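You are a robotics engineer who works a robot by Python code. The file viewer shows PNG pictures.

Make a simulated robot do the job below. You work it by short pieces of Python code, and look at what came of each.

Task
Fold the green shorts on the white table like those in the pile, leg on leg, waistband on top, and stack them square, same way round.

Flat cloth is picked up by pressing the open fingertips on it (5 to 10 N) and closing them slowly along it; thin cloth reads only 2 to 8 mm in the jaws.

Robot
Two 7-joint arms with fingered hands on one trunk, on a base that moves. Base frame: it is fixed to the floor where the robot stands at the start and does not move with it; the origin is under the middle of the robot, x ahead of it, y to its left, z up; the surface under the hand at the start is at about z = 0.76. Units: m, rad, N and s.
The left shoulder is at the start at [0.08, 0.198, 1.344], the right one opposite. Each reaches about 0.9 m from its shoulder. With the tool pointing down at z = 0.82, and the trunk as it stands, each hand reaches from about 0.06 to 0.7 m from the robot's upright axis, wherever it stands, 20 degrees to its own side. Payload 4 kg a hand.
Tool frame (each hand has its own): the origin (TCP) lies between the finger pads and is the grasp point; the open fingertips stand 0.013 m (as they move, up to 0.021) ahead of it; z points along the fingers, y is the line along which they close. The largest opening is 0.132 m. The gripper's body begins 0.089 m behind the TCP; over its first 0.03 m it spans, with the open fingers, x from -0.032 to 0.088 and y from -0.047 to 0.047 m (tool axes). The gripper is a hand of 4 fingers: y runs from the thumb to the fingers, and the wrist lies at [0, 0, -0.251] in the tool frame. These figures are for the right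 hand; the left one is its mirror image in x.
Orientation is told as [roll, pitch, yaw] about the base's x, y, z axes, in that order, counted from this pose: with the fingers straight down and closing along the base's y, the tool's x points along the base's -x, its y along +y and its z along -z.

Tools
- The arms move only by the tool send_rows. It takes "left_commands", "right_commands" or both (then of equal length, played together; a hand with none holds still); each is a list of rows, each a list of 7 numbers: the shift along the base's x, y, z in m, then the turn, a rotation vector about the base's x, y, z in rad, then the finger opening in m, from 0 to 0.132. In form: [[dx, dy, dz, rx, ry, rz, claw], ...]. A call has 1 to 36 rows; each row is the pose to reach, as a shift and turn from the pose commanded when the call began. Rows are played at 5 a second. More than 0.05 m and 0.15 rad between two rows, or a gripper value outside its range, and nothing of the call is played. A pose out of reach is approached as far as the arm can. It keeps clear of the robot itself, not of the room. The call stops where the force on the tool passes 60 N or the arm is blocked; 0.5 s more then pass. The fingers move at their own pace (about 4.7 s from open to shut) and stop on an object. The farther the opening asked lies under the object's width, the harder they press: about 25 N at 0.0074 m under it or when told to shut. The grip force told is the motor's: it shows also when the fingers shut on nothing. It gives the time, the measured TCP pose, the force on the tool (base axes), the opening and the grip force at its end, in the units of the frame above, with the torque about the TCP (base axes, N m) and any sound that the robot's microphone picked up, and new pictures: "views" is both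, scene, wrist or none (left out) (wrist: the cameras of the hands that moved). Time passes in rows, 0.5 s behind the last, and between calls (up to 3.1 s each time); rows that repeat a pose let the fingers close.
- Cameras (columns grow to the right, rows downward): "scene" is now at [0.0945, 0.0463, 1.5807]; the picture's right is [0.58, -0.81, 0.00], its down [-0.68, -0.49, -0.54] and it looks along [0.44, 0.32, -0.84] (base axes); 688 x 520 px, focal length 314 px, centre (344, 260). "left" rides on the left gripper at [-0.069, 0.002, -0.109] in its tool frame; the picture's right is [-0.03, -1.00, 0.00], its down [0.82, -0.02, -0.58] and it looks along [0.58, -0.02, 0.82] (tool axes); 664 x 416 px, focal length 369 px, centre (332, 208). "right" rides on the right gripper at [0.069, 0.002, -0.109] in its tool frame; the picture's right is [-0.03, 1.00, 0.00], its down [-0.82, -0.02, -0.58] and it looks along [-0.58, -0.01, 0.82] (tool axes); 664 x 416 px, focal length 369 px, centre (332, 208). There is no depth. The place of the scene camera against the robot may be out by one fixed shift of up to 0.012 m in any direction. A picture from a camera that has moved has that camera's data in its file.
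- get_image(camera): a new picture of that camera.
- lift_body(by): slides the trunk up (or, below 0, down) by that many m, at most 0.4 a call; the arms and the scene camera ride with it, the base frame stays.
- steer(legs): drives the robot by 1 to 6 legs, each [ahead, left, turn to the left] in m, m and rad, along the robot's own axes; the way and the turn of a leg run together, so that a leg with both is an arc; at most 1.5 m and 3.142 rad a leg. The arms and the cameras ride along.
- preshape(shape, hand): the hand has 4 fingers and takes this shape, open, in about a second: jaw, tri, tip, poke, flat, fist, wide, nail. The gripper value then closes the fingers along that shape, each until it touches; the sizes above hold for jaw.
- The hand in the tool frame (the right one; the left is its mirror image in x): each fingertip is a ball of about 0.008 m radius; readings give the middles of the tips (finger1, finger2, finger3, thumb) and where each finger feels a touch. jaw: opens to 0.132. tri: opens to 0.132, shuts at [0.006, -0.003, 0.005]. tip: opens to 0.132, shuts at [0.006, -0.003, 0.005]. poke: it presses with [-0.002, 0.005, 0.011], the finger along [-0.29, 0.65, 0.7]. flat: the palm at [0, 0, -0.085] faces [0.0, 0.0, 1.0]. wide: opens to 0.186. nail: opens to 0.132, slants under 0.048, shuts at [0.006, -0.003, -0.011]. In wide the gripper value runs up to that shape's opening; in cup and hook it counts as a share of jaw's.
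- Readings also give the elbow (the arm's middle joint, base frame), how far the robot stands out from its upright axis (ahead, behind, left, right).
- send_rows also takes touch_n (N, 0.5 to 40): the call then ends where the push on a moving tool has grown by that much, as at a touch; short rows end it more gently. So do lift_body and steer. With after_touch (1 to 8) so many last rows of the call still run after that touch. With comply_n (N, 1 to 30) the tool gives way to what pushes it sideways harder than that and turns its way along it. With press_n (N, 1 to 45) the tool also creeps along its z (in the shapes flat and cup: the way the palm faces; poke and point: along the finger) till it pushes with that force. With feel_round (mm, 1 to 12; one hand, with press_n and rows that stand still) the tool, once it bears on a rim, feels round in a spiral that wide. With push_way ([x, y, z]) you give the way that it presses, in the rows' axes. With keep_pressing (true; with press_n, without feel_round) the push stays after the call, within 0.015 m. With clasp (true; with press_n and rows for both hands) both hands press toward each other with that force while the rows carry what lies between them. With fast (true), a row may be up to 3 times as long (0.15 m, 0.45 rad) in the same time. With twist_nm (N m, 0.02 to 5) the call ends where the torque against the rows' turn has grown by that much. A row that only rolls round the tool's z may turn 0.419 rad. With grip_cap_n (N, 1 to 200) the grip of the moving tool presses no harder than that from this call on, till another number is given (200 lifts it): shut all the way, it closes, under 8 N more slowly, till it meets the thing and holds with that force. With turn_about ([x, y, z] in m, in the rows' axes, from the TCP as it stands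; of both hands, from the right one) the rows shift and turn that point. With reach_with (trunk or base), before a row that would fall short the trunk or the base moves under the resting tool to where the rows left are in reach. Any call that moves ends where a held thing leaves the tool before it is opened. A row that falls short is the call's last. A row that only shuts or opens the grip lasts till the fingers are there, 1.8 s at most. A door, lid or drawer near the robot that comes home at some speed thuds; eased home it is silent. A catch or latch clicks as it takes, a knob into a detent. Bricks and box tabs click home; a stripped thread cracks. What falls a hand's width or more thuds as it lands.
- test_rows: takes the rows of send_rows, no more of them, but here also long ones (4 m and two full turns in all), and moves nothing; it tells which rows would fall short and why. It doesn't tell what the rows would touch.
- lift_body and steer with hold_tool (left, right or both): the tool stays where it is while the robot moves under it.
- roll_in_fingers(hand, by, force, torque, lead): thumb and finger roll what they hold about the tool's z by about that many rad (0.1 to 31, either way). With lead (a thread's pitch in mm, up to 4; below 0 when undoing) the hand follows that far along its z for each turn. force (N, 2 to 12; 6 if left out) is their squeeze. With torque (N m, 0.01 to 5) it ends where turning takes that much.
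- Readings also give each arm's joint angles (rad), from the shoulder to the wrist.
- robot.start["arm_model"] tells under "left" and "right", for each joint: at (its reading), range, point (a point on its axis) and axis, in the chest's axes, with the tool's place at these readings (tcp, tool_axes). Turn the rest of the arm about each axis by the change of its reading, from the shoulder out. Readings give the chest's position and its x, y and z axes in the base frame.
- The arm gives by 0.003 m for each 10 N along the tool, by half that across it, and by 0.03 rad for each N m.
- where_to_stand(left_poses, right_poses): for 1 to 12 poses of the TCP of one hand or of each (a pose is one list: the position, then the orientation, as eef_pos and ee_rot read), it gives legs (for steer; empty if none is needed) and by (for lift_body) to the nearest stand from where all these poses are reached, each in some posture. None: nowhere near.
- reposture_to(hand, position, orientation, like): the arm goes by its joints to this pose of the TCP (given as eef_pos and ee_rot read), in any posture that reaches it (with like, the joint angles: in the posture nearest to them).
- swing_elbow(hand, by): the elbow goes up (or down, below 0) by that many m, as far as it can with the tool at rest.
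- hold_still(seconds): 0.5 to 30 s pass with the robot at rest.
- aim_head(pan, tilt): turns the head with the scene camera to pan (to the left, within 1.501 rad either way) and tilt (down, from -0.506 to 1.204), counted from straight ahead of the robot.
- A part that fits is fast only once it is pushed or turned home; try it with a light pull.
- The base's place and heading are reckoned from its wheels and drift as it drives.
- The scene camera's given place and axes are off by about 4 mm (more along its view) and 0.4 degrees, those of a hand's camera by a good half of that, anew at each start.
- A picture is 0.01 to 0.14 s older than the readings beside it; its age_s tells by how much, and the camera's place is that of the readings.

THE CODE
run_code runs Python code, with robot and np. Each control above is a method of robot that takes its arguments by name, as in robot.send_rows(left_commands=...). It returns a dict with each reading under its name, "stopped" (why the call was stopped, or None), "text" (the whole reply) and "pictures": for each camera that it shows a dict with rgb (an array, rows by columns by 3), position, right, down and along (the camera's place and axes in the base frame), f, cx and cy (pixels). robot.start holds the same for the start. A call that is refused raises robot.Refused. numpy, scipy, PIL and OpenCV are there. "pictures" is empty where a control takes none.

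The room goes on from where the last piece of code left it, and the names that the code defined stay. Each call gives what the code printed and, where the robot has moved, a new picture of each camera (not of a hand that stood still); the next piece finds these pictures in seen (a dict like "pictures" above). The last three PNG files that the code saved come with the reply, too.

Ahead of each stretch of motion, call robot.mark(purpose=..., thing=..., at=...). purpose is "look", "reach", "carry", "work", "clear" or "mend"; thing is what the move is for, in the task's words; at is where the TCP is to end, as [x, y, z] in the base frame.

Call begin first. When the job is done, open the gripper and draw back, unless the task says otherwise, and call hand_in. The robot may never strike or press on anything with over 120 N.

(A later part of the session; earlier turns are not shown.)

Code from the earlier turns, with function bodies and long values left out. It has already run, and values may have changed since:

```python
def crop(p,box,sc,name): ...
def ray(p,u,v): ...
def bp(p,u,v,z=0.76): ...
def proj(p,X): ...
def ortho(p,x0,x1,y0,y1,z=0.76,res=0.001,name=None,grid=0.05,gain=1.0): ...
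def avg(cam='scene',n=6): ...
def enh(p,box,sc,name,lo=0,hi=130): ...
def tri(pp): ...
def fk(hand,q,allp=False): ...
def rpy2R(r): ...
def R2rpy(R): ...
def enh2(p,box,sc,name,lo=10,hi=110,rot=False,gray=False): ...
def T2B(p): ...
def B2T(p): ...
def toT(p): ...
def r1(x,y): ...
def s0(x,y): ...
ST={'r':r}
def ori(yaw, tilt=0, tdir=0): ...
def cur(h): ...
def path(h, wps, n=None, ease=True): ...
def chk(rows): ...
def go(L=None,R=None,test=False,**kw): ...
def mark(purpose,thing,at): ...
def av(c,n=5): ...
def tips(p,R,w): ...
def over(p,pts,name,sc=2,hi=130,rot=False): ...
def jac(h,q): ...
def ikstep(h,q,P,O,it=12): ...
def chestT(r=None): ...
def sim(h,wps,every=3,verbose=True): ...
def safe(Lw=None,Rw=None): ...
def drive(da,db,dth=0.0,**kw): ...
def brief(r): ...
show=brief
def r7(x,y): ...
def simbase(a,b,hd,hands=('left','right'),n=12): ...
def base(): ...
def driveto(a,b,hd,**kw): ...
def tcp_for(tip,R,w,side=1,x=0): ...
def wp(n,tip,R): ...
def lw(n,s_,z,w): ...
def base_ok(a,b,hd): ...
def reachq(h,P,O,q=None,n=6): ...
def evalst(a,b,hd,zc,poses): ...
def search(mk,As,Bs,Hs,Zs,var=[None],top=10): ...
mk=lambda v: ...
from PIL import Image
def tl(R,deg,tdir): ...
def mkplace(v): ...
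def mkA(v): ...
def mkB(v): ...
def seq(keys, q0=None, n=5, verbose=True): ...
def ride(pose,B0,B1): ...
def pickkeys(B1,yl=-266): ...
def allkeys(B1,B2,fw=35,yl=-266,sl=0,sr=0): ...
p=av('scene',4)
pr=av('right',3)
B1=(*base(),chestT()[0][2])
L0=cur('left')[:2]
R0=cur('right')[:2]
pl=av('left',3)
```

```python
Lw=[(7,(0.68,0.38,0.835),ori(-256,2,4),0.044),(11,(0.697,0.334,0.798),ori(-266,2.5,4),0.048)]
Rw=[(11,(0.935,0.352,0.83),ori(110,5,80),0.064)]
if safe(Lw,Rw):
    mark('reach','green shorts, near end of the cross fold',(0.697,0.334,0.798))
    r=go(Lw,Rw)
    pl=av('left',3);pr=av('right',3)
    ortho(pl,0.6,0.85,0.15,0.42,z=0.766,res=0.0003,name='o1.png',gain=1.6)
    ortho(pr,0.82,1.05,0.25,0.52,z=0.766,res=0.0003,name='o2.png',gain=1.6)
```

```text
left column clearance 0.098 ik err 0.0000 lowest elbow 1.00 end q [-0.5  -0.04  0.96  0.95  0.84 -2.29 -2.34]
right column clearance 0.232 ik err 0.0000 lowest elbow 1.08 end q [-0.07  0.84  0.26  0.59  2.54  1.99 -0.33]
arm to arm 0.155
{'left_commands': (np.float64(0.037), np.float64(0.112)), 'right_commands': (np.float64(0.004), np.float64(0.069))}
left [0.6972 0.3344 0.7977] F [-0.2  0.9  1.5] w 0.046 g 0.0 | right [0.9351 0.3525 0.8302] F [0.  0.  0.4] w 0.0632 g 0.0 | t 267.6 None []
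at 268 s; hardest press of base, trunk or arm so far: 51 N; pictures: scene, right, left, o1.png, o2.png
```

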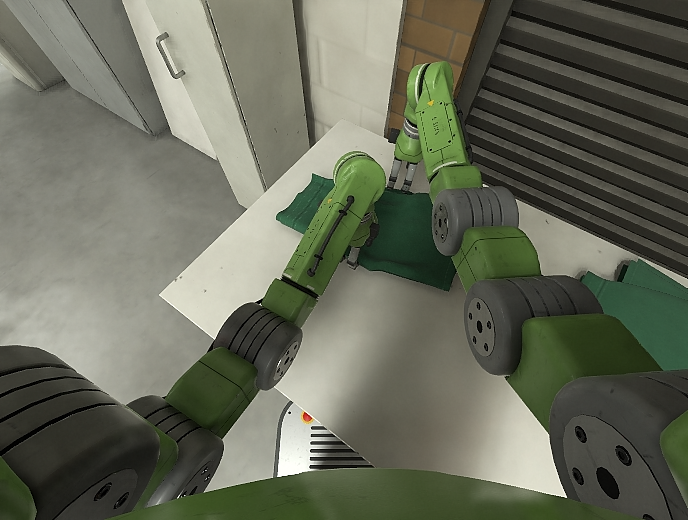

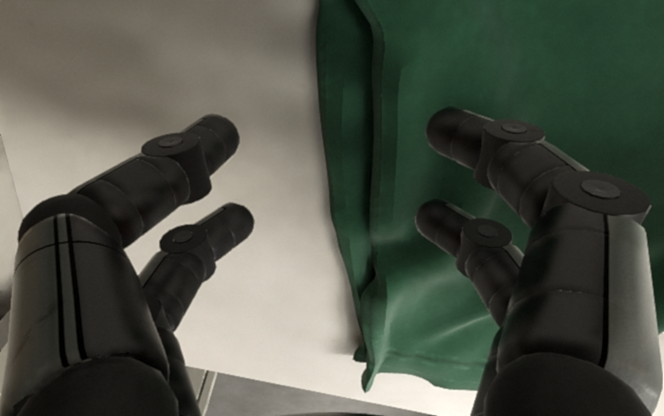

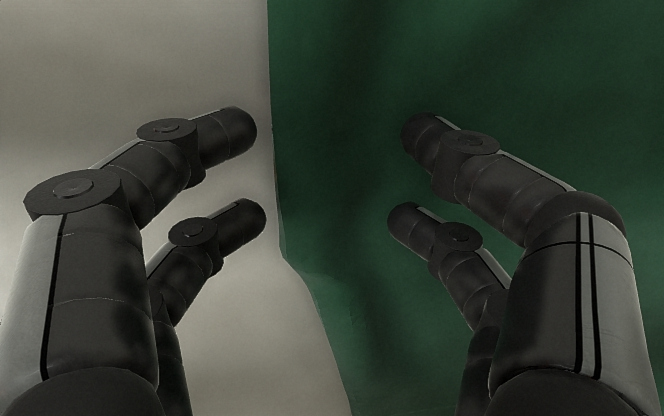

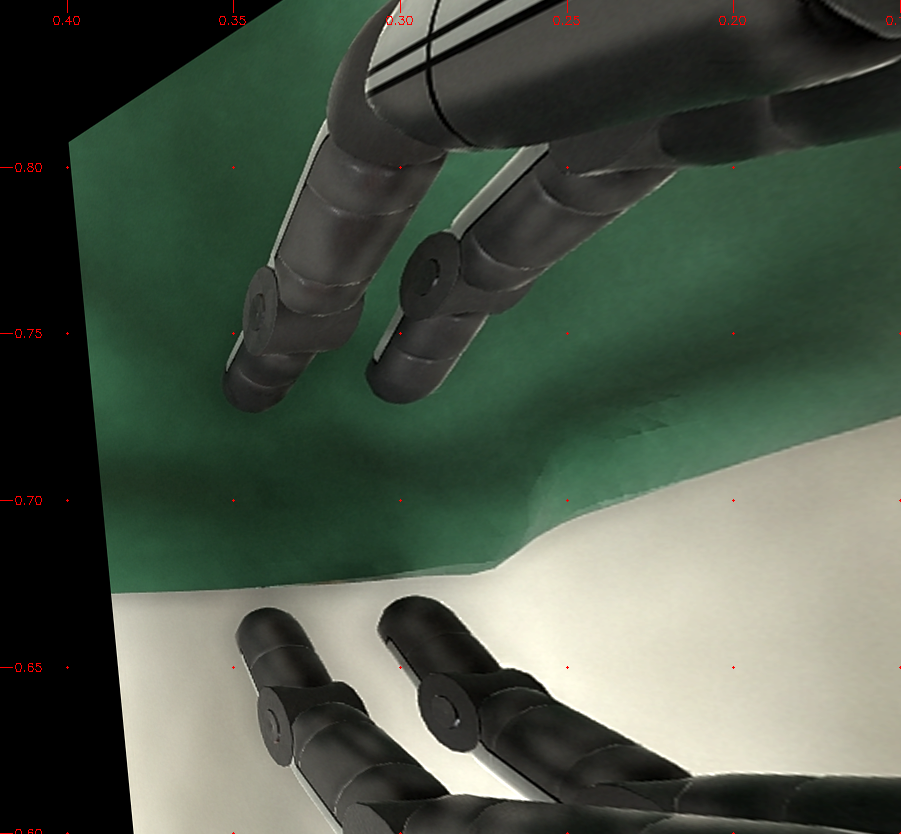

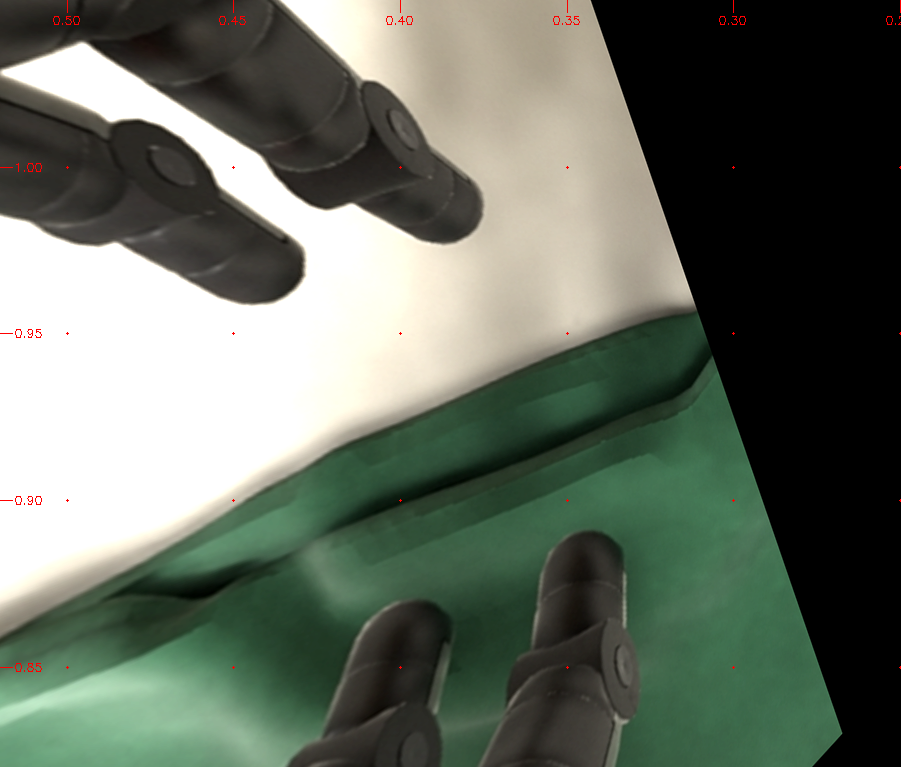

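```python
mark('reach','green shorts, near end of the cross fold',(0.709,0.335,0.775))
r=go([(3,(0.694,0.334,0.777),None,0.048)])
r=go([(4,None,None,0.048),(11,(0.709,0.335,0.777),None,0.014),(13,None,None,0.0),(16,None,None,0.0)],press_n=7,grip_cap_n=22,ease=False)
print(r['text'][:900])
```

```text
{'left_commands': (np.float64(0.009), np.float64(0.0))}
left [0.6942 0.334  0.7772] F [0.2 2.7 2.1] w 0.0486 g 0.2 | right [0.9352 0.3529 0.8304] F [ 0.2 -0.4  0.7] w 0.0632 g 0.0 | t 269.3 None []
{'left_commands': (np.float64(0.002), np.float64(0.0))}
left [0.7079 0.3355 0.7744] F [-2.6  1.3  7.6] w 0.0143 g 22.2 | right [0.9347 0.3529 0.8306] F [-0.3 -0.1  0.8] w 0.0632 g 0.0 | t 272.6 None []
time_s: 272.6
left_eef_pos: [0.6195, 0.4794, 0.7744]
left_ee_rot: [-0.04, -0.002, 1.857]
left_ft_force: [-2.8, 0.7, 7.6]
left_mean force: [-2.71, 0.53, 7.13]
left_wrist_torque: [-0.2, -0.42, 0.09]
left_grip_width: 0.0143
left_grip_force: 22.2
left_shape: jaw
left_fingertips: [[-0.0181, 0.0073, 0.0019], [0.0183, 0.0083, 0.0016], [0.0179, -0.0089, 0.0013], [-0.0175, -0.0102, 0.0029]]
left_joint angles: [-0.499, 0.012, 0.89, 0.892, 0.764, -2.183, -2.407]
left_elbow: [0.318, 0.379, 0.994]
right_eef_pos: [0.8374, 0.545, 0.8306]
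right_ee_rot: [-0.044, -0.075, 2.136]
right_ft_force: [-0.3, -0.2, 0.8]
right_mean force: [-0.38, -0.2, 0.79]
right_wrist_torque: [0.09, -0.03, 0.0]
right_grip_width: 0.0632
right_grip_force: 0.0
right_shape: jaw
right_fingertips: [[0.0183, 0.0399, 0.0051], [-0.0185, 0.0404, 0.0045], [-0.0184, -0.0394, 0.0046], [0.0176, -0.0403, 0.0052]]
right_joint angles: [-0.066, 0.
at 273 s; hardest press of base, trunk or arm so far: 51 N; pictures: scene, left
```

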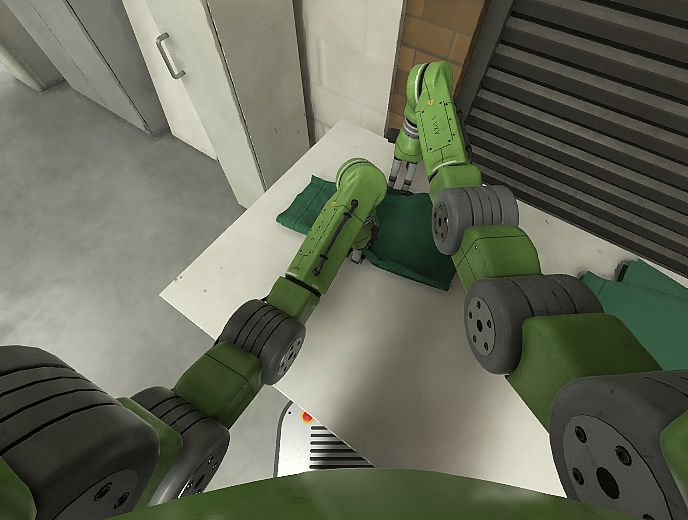

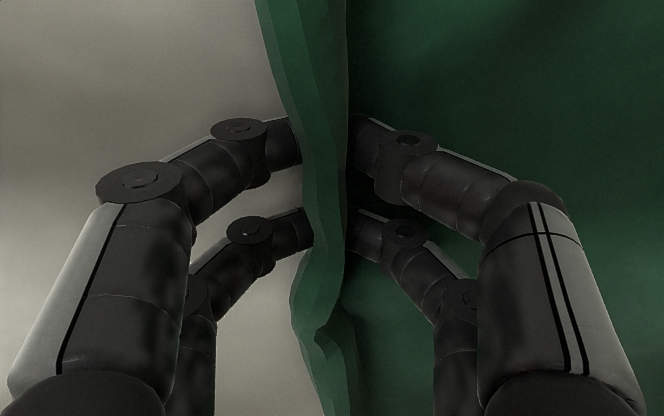

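```python
pr=av('right',3);pl=av('left',3)
ortho(pr,0.82,1.05,0.25,0.52,z=0.766,res=0.0003,name='o2.png',gain=1.6)
Image.fromarray(np.clip(pl['rgb'][0:416,180:480]*2.4,0,255).astype(np.uint8)).resize((750,1040),Image.LANCZOS).save('e1.png')
p=av('scene',4)
ortho(p,0.6,1.12,0.0,0.66,z=0.768,res=0.0007,name='o1.png',gain=1.8)
```

```text
at 273 s; hardest press of base, trunk or arm so far: 51 N; pictures: o2.png, e1.png, o1.png
```

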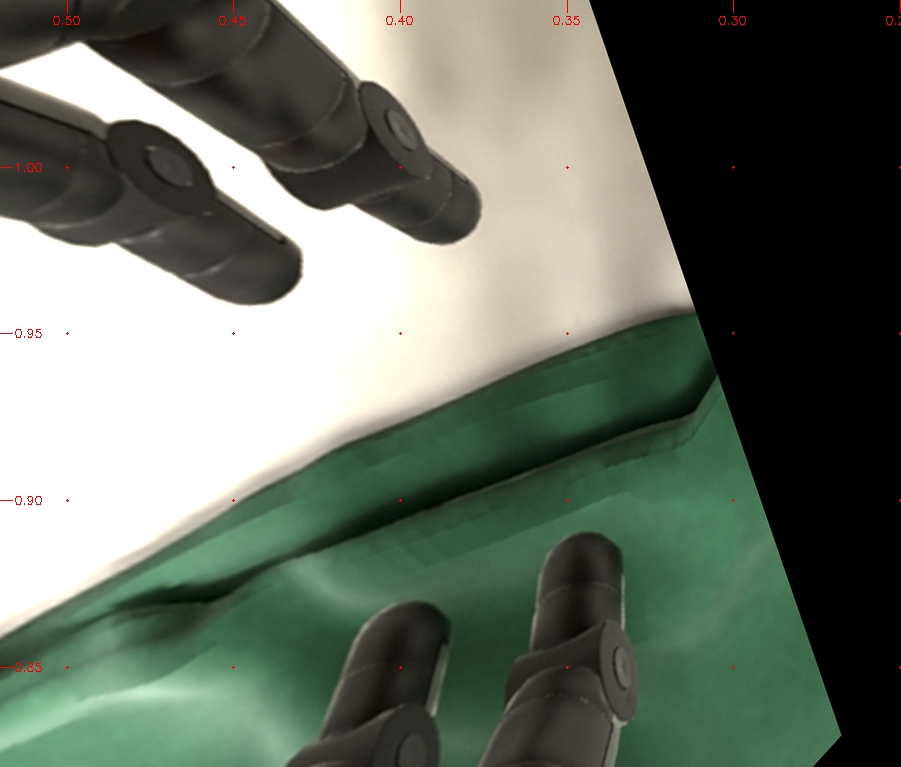

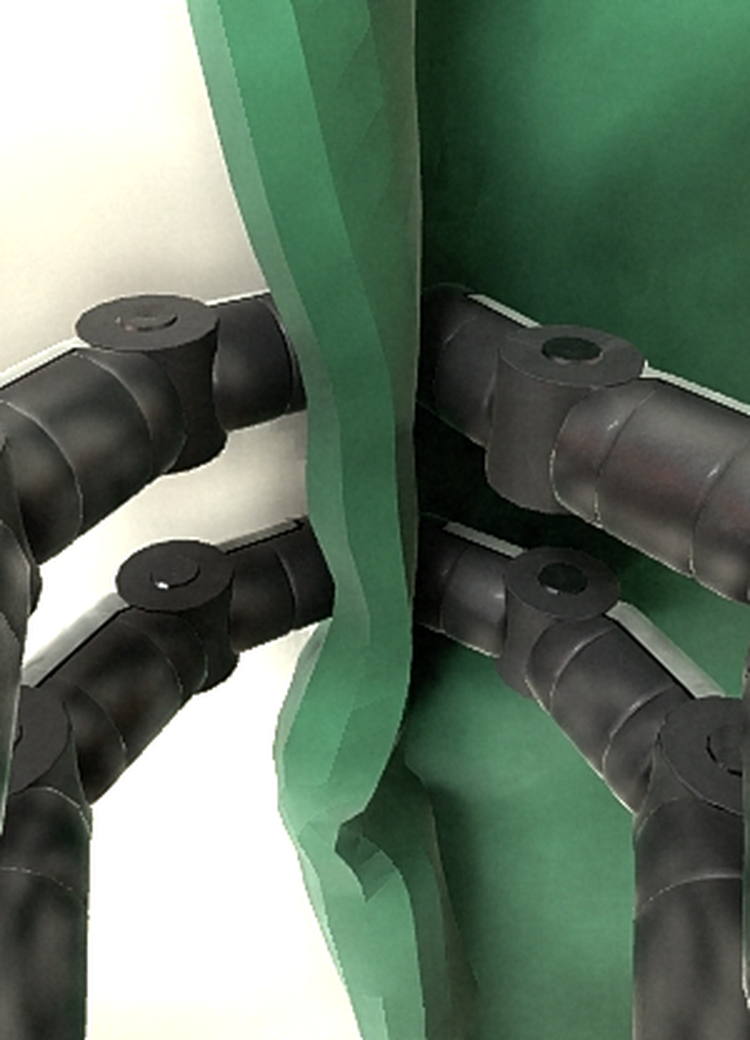

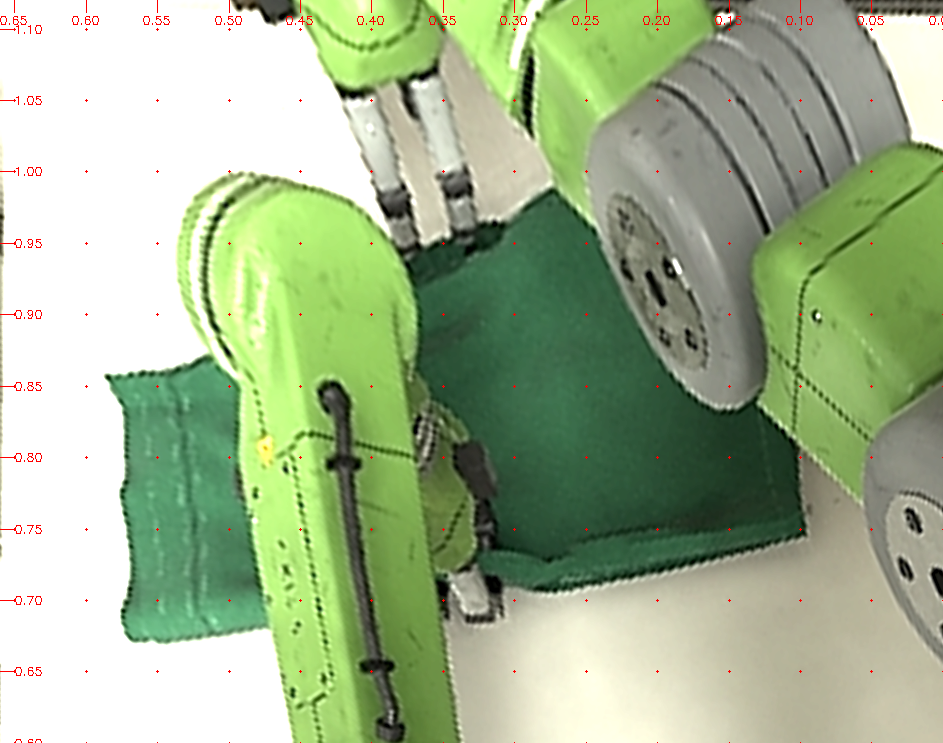

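```python
Lw=[(7,(0.708,0.3355,0.784),ori(-266,27,4),None)]
Rw=[(6,(0.917,0.361,0.80),ori(110),0.056),(10,(0.9155,0.361,0.779),ori(110),0.056)]
if safe(Lw,Rw):
    mark('reach','green shorts, far end of the cross fold',(0.9155,0.361,0.779))
    r=go(Lw,Rw)
    pr=av('right',3)
    ortho(pr,0.82,1.0,0.28,0.5,z=0.766,res=0.0003,name='o2.png',gain=1.6)
```

```text
left column clearance 0.070 ik err 0.0000 lowest elbow 0.95 end q [-0.49 -0.34  0.84  1.38  0.53 -1.69 -2.67]
right column clearance 0.244 ik err 0.0000 lowest elbow 1.08 end q [-0.12  1.01  0.03  0.44  2.58  1.79 -0.18]
arm to arm 0.154
{'left_commands': (np.float64(0.002), np.float64(0.083)), 'right_commands': (np.float64(0.007), np.float64(0.019))}
left [0.7079 0.3357 0.7833] F [0.3 3.7 1.6] w 0.013 g 22.6 | right [0.916  0.3614 0.779 ] F [ 0.6 -0.9  0.9] w 0.0556 g 0.1 | t 275.0 None []
at 275 s; hardest press of base, trunk or arm so far: 51 N; pictures: scene, right, left, o2.png
```

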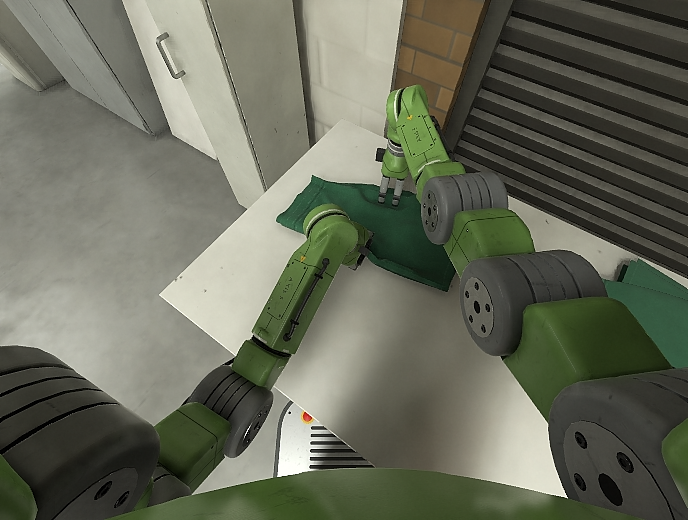

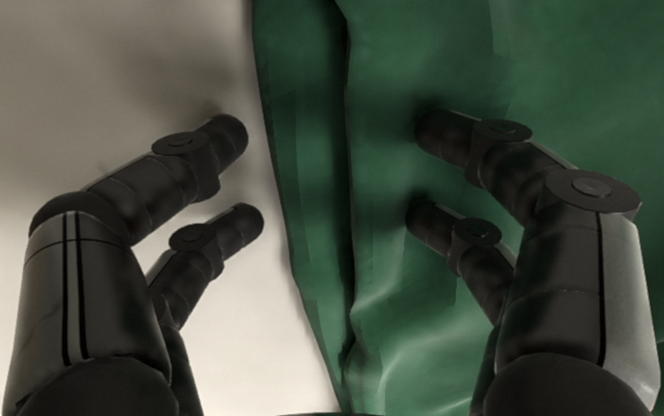

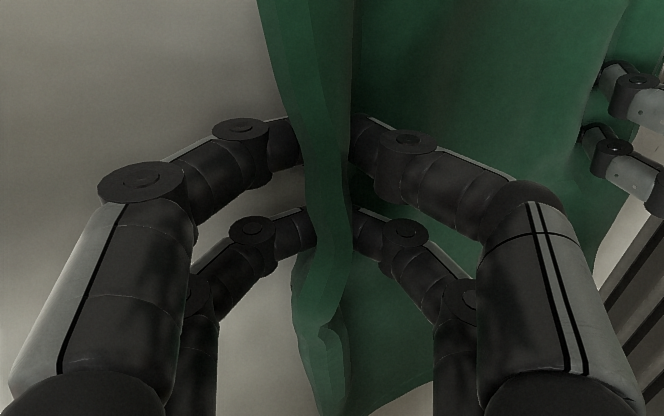

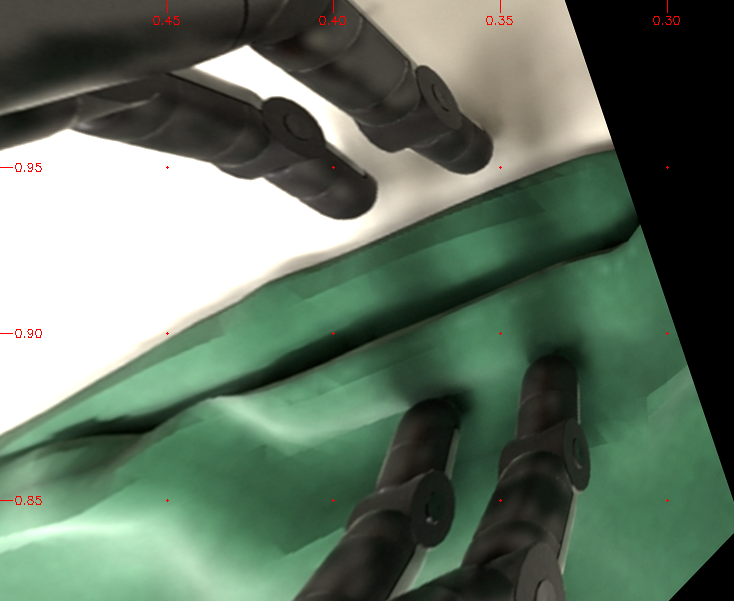

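```python
for h in('left','right'): print(h,cur(h)[0].round(4),cur(h)[2],np.round(ST['r'][h+'_joint angles'],2))
Rf=ori(110,2.5,200)
Rw=[(2,(0.915,0.361,0.777),Rf,0.056),(5,None,None,0.056),(13,(0.895,0.3538,0.777),Rf,0.014),(15,None,None,0.0),(18,None,None,0.0)]
Lh=[(1,None,None,None)]
if safe(Lh,Rw):
    mark('reach','green shorts, far end of the cross fold',(0.895,0.354,0.775))
    r=go(None,Rw,press_n=7,grip_cap_n=22,ease=False)
    print(r['right_fingertips'])
    pr=av('right',3)
    Image.fromarray(np.clip(pr['rgb'][0:416,180:480]*2.2,0,255).astype(np.uint8)).resize((750,1040),Image.LANCZOS).save('e1.png')
```

```text
left [0.7079 0.3357 0.7833] 0.013 [-0.49 -0.34  0.84  1.38  0.53 -1.69 -2.67]
right [0.916  0.3614 0.779 ] 0.0556 [-0.12  1.    0.04  0.45  2.58  1.8  -0.19]
left column clearance 0.069 ik err 0.0000 lowest elbow 0.95 end q [-0.49 -0.34  0.84  1.38  0.53 -1.68 -2.67]
right column clearance 0.268 ik err 0.0159 lowest elbow 1.07 end q [-0.13  1.14 -0.42  0.85  2.51  1.97 -0.26]
arm to arm 0.185
at 275 s; hardest press of base, trunk or arm so far: 51 N; pictures: none, as the robot has not moved
```

```python
for t_ in (2.5,1.5,0.8):
    Rf=ori(110,t_,200)
    Rw=[(2,(0.915,0.361,0.775),Rf,0.056),(5,None,None,0.056),(13,(0.895,0.3538,0.775),Rf,0.014),(15,None,None,0.0),(18,None,None,0.0)]
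    print(t_,safe([(1,None,None,None)],Rw)); go(None,Rw,test=True,ease=False)
```

```text
left column clearance 0.069 ik err 0.0000 lowest elbow 0.95 end q [-0.49 -0.34  0.84  1.38  0.53 -1.68 -2.67]
right column clearance 0.247 ik err 0.0573 lowest elbow 1.08 end q [-0.13  0.88  0.14  0.51  2.54  1.91 -0.24]
arm to arm 0.188
2.5 False
{'right_commands': (np.float64(0.003), np.float64(0.02))}
every row is in reach
right fingertips at the last pose, as now bent (base frame): [[0.777, 0.502, 0.771], [0.758, 0.532, 0.771], [0.819, 0.571, 0.768], [0.838, 0.541, 0.767]]
left column clearance 0.069 ik err 0.0000 lowest elbow 0.95 end q [-0.49 -0.34  0.84  1.38  0.53 -1.68 -2.67]
right column clearance 0.242 ik err 0.0000 lowest elbow 1.07 end q [-0.13  0.83  0.2   0.51  2.53  1.91 -0.23]
arm to arm 0.185
1.5 True
{'right_commands': (np.float64(0.003), np.float64(0.011))}
every row is in reach
right fingertips at the last pose, as now bent (base frame): [[0.777, 0.502, 0.77], [0.758, 0.533, 0.77], [0.819, 0.571, 0.768], [0.838, 0.541, 0.767]]
left column clearance 0.069 ik err 0.0000 lowest elbow 0.95 end q [-0.49 -0.34  0.84  1.38  0.53 -1.68 -2.67]
right column clearance 0.240 ik err 0.0000 lowest elbow 1.06 end q [-0.13  0.82  0.19  0.57  2.52  1.93 -0.24]
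arm to arm 0.182
0.8 True
{'right_commands': (np.float64(0.003), np.float64(0.005))}
every row is in reach
right fingertips at the last pose, as now bent (base frame): [[0.777, 0.502, 0.77], [0.758, 0.533, 0.77], [0.819, 0.571, 0.769], [0.838, 0.541, 0.768]]
at 275 s; hardest press of base, trunk or arm so far: 51 N; pictures: scene
```

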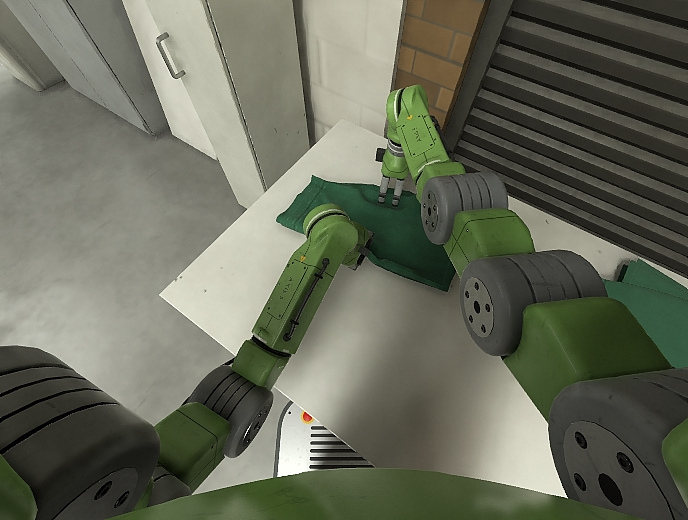

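```python
Rf=ori(110,1.5,200)
Rw=[(2,(0.915,0.361,0.777),Rf,0.056),(5,None,None,0.056),(13,(0.895,0.3538,0.777),Rf,0.014),(15,None,None,0.0),(18,None,None,0.0)]
mark('reach','green shorts, far end of the cross fold',(0.895,0.354,0.775))
r=go(None,Rw,press_n=7,grip_cap_n=22,ease=False)
print(r['right_fingertips'])
pr=av('right',3)
Image.fromarray(np.clip(pr['rgb'][0:416,180:480]*2.2,0,255).astype(np.uint8)).resize((750,1040),Image.LANCZOS).save('e1.png')
```

```text
{'right_commands': (np.float64(0.003), np.float64(0.011))}
left [0.7078 0.3355 0.7834] F [1.3 2.8 1. ] w 0.013 g 22.3 | right [0.8957 0.3548 0.775 ] F [1.8 1.1 6.2] w 0.013 g 22.4 | t 279.0 None []
[[0.0182, 0.0044, 0.0004], [-0.0177, 0.0078, 0.0018], [-0.0179, -0.0086, 0.0024], [0.0181, -0.0108, 0.0034]]
at 280 s; hardest press of base, trunk or arm so far: 51 N; pictures: scene, right, e1.png
```

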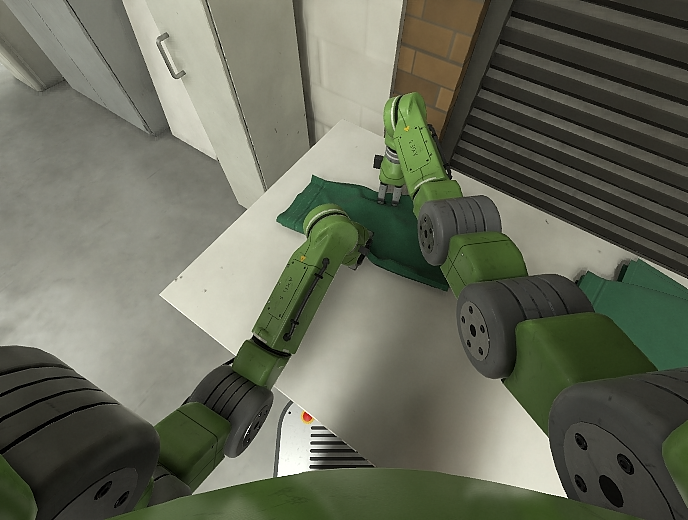

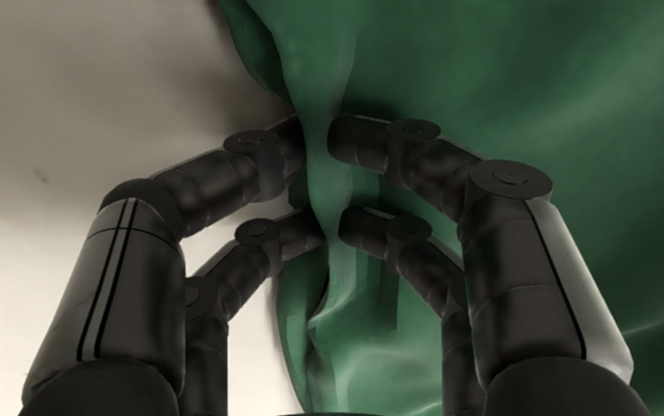

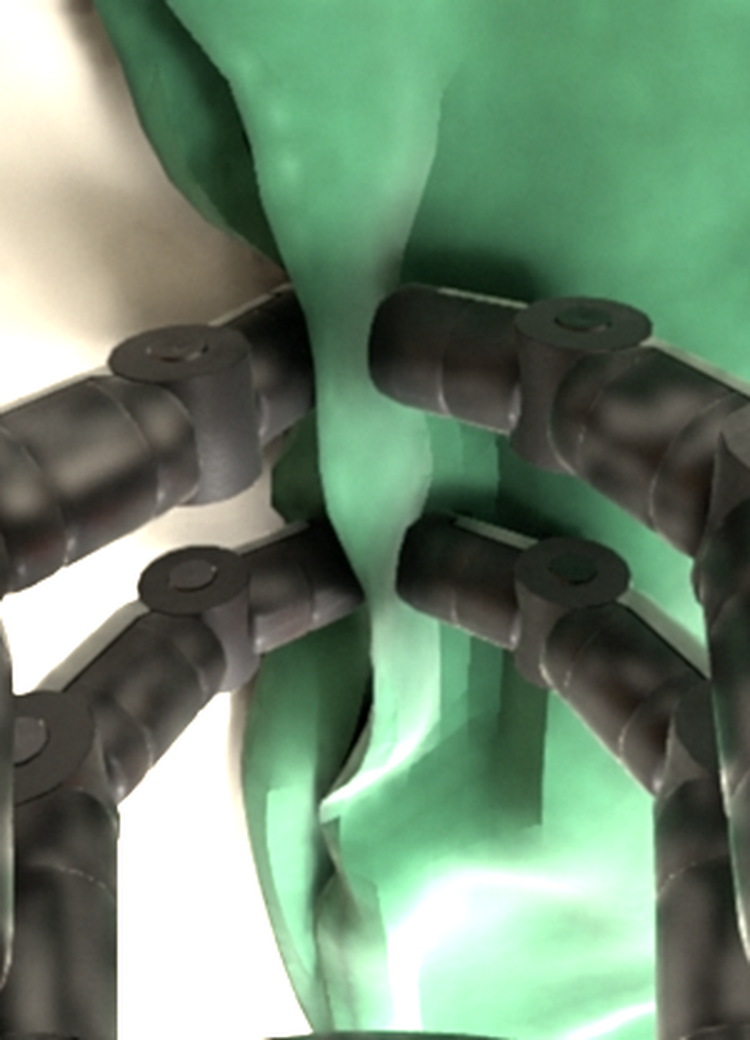

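```python
Lw=[(8,(0.708,0.3355,0.845),ori(-266,32,4),None)]
Rw=[(8,(0.894,0.353,0.843),ori(108),None)]
if safe(Lw,Rw):
    mark('work','green shorts, lift at the cross fold',(0.894,0.353,0.843))
    r=go(Lw,Rw)
    pr=av('right',3);pl=av('left',3)
    Image.fromarray(np.clip(pr['rgb']*2.0,0,255).astype(np.uint8)).resize((1328,832),Image.LANCZOS).save('e1.png')
    p=av('scene',4)
    Image.fromarray(np.clip(p['rgb'][130:330,250:490]*1.7,0,255).astype(np.uint8)).resize((1200,1000),Image.LANCZOS).save('e2.png')
```

```text
left column clearance 0.060 ik err 0.0000 lowest elbow 0.95 end q [-0.48 -0.4   0.94  1.49  0.57 -1.77 -2.64]
right column clearance 0.229 ik err 0.0000 lowest elbow 1.07 end q [-0.14  0.72  0.4   0.63  2.37  2.2  -0.35]
arm to arm 0.181
{'left_commands': (np.float64(0.01), np.float64(0.014)), 'right_commands': (np.float64(0.011), np.float64(0.006))}
left [0.7089 0.3355 0.8444] F [2.5 1.5 2.6] w 0.013 g 22.2 | right [0.8922 0.3515 0.8387] F [-1.1 -0.4 -0.7] w 0.0117 g 22.2 | t 282.5 None []
at 283 s; hardest press of base, trunk or arm so far: 51 N; pictures: scene, right, left, e1.png, e2.png
```

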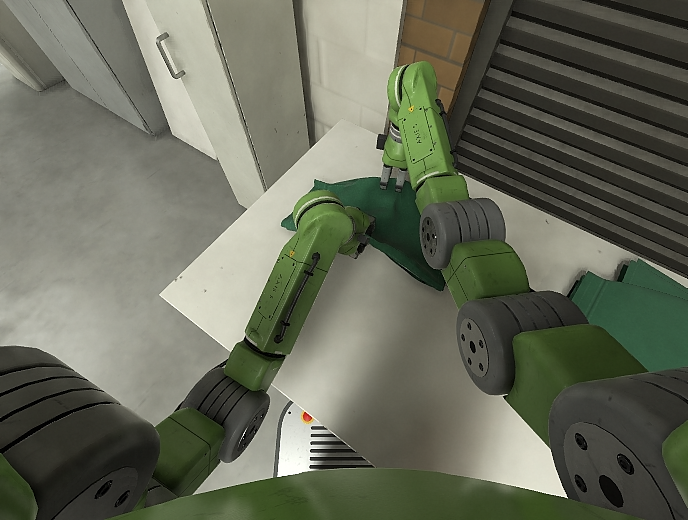

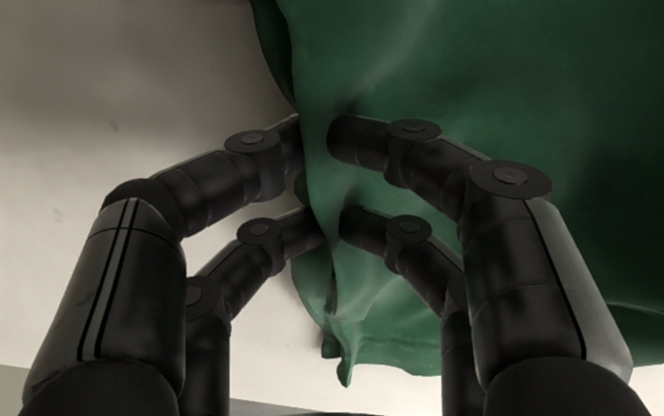

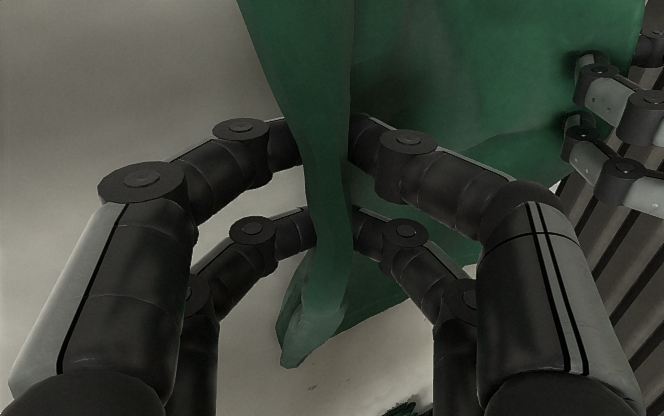

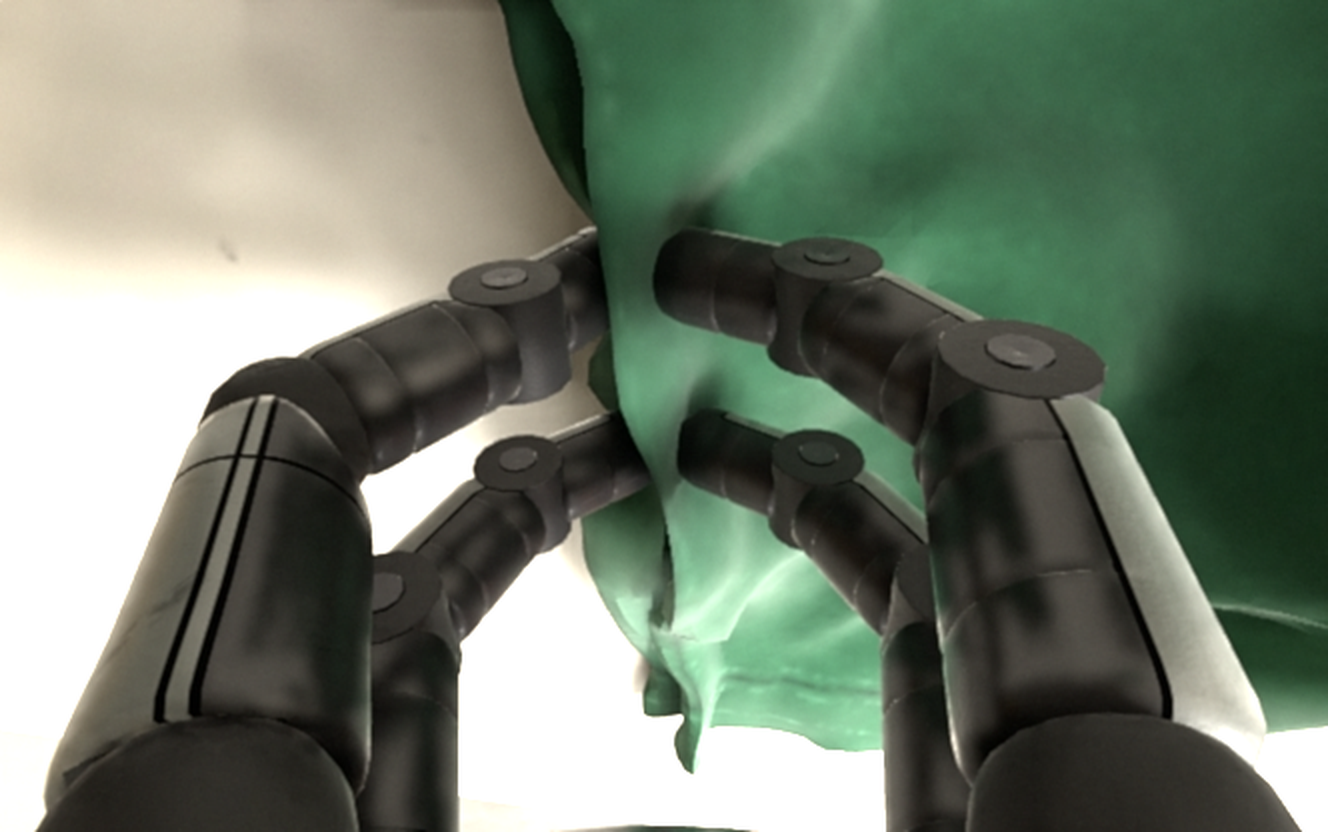

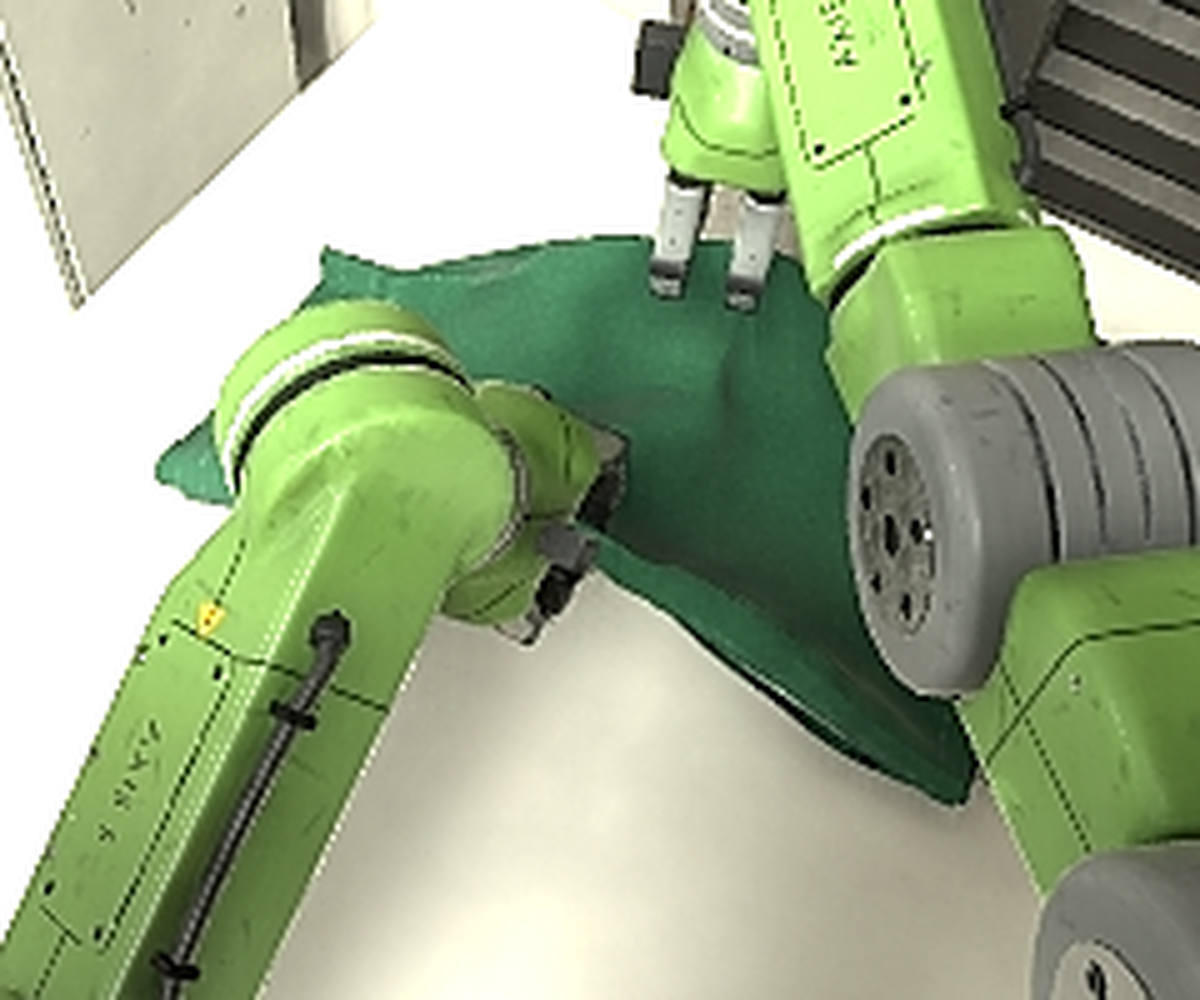

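```python
mark('work','green shorts, lift at the cross fold',(0.892,0.352,1.02))
r=robot.lift_body(by=0.18);ST['r']=r;show(r);print(chestT()[0]);print(r['text'][:200])
pr=av('right',3);pl=av('left',3);p=av('scene',4)
Image.fromarray(np.clip(p['rgb'][130:370,230:510]*1.7,0,255).astype(np.uint8)).resize((1120,960),Image.LANCZOS).save('e2.png')
```

```text
left [0.7094 0.3358 1.0236] F [1.3 3.6 1. ] w 0.013 g 22.4 | right [0.8929 0.3514 1.0183] F [-0.8 -1.  -0.9] w 0.0114 g 21.9 | t 285.4 None []
[0.28528827 0.08052703 1.4175    ]
time_s: 285.4
left_eef_pos: [0.621, 0.48, 1.0236]
left_ee_rot: [-0.555, 0.002, 1.85]
left_ft_force: [0.5, 3.8, 1.0]
left_wrist_torque: [-0.69, 0.06, -0.27]
left_grip_width: 0.013
left_grip_force: 22.4
at 289 s; hardest press of base, trunk or arm so far: 51 N; pictures: scene, right, left, e2.png
```

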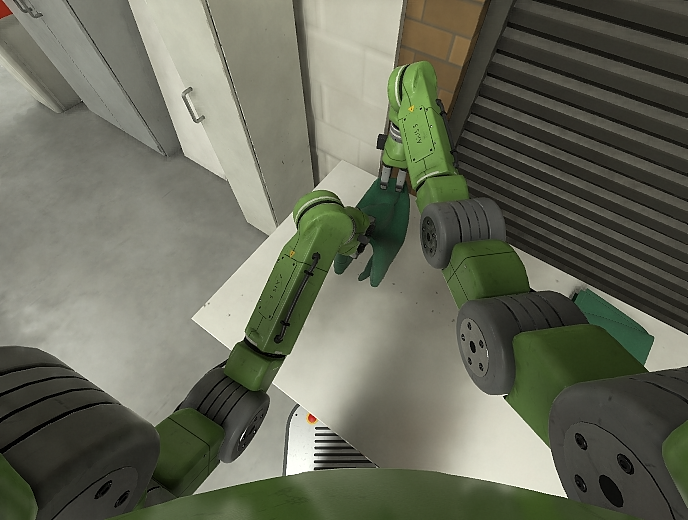

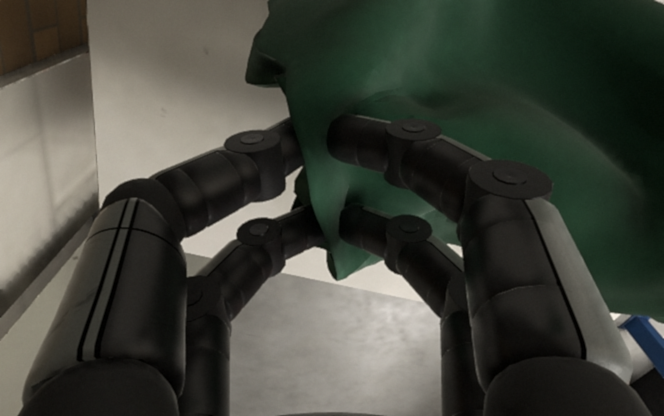

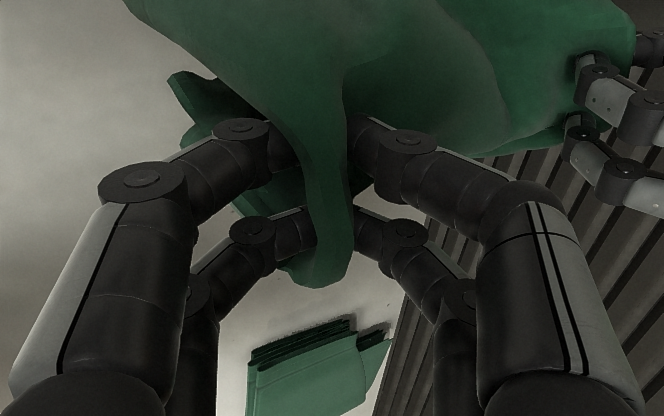

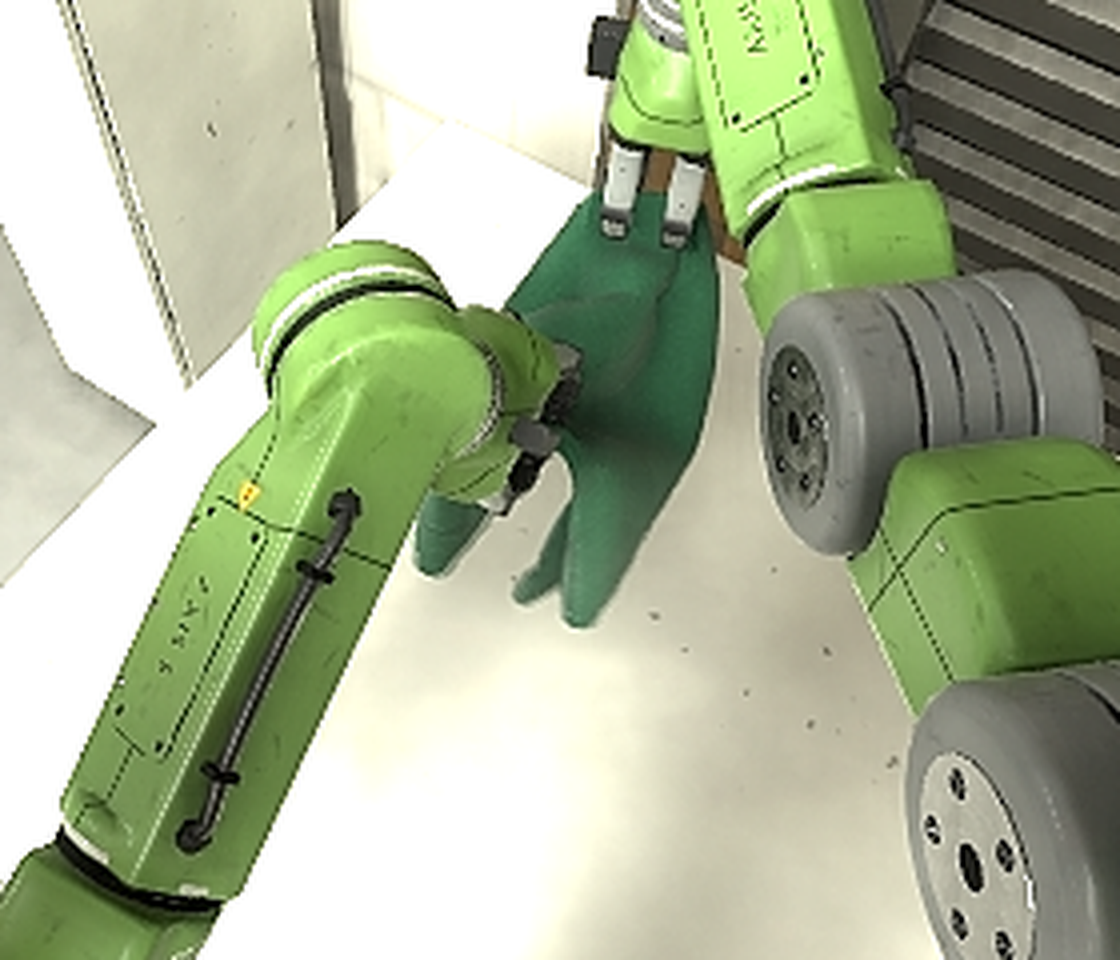

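```python
pr=av('right',3);pl=av('left',3);p=av('scene',4)
Image.fromarray(np.clip(pl['rgb'][0:320,100:420]*2.6,0,255).astype(np.uint8)).resize((960,960),Image.LANCZOS).save('e1.png')
Image.fromarray(np.clip(pr['rgb'][0:320,200:520]*2.2,0,255).astype(np.uint8)).resize((960,960),Image.LANCZOS).save('e3.png')
for n,(u,v) in {'waist near':(337.5,273),'hem in':(360,279.5),'hem out':(375,286)}.items():
    print(n,[ (bp(p,u,v,z).round(3).tolist(),np.round(proj(pl,bp(p,u,v,z))).tolist()) for z in (0.78,0.80,0.82)])
for n,(u,v) in {'hem far':(248,80),'waist far':(335,277)}.items():
    print(n,[ (bp(pr,u,v,z).round(3).tolist(),np.round(proj(p,bp(pr,u,v,z))).tolist()) for z in (0.78,0.81,0.84)])
print(pl['position'],pr['position'],p['position'])
```

```text
waist near [([0.701, 0.389, 0.78], [147.0, -34.0]), ([0.694, 0.384, 0.8], [142.0, -23.0]), ([0.686, 0.378, 0.82], [136.0, -10.0])]
hem in [([0.722, 0.321, 0.78], [189.0, 66.0]), ([0.714, 0.316, 0.8], [186.0, 78.0]), ([0.706, 0.312, 0.82], [183.0, 91.0])]
hem out [([0.729, 0.272, 0.78], [205.0, 121.0]), ([0.721, 0.269, 0.8], [202.0, 133.0]), ([0.713, 0.266, 0.82], [199.0, 146.0])]
hem far [([0.955, 0.404, 0.78], [377.0, 215.0]), ([0.952, 0.394, 0.81], [380.0, 212.0]), ([0.948, 0.384, 0.84], [383.0, 208.0])]
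waist far [([0.802, 0.628, 0.78], [297.0, 215.0]), ([0.812, 0.598, 0.81], [305.0, 212.0]), ([0.822, 0.569, 0.84], [313.0, 208.0])]
[0.64663264 0.40082506 1.1161    ] [0.91373194 0.28601121 1.1272    ] [0.36901183 0.13781425 1.6481    ]
at 290 s; hardest press of base, trunk or arm so far: 51 N; pictures: e1.png, e3.png
```

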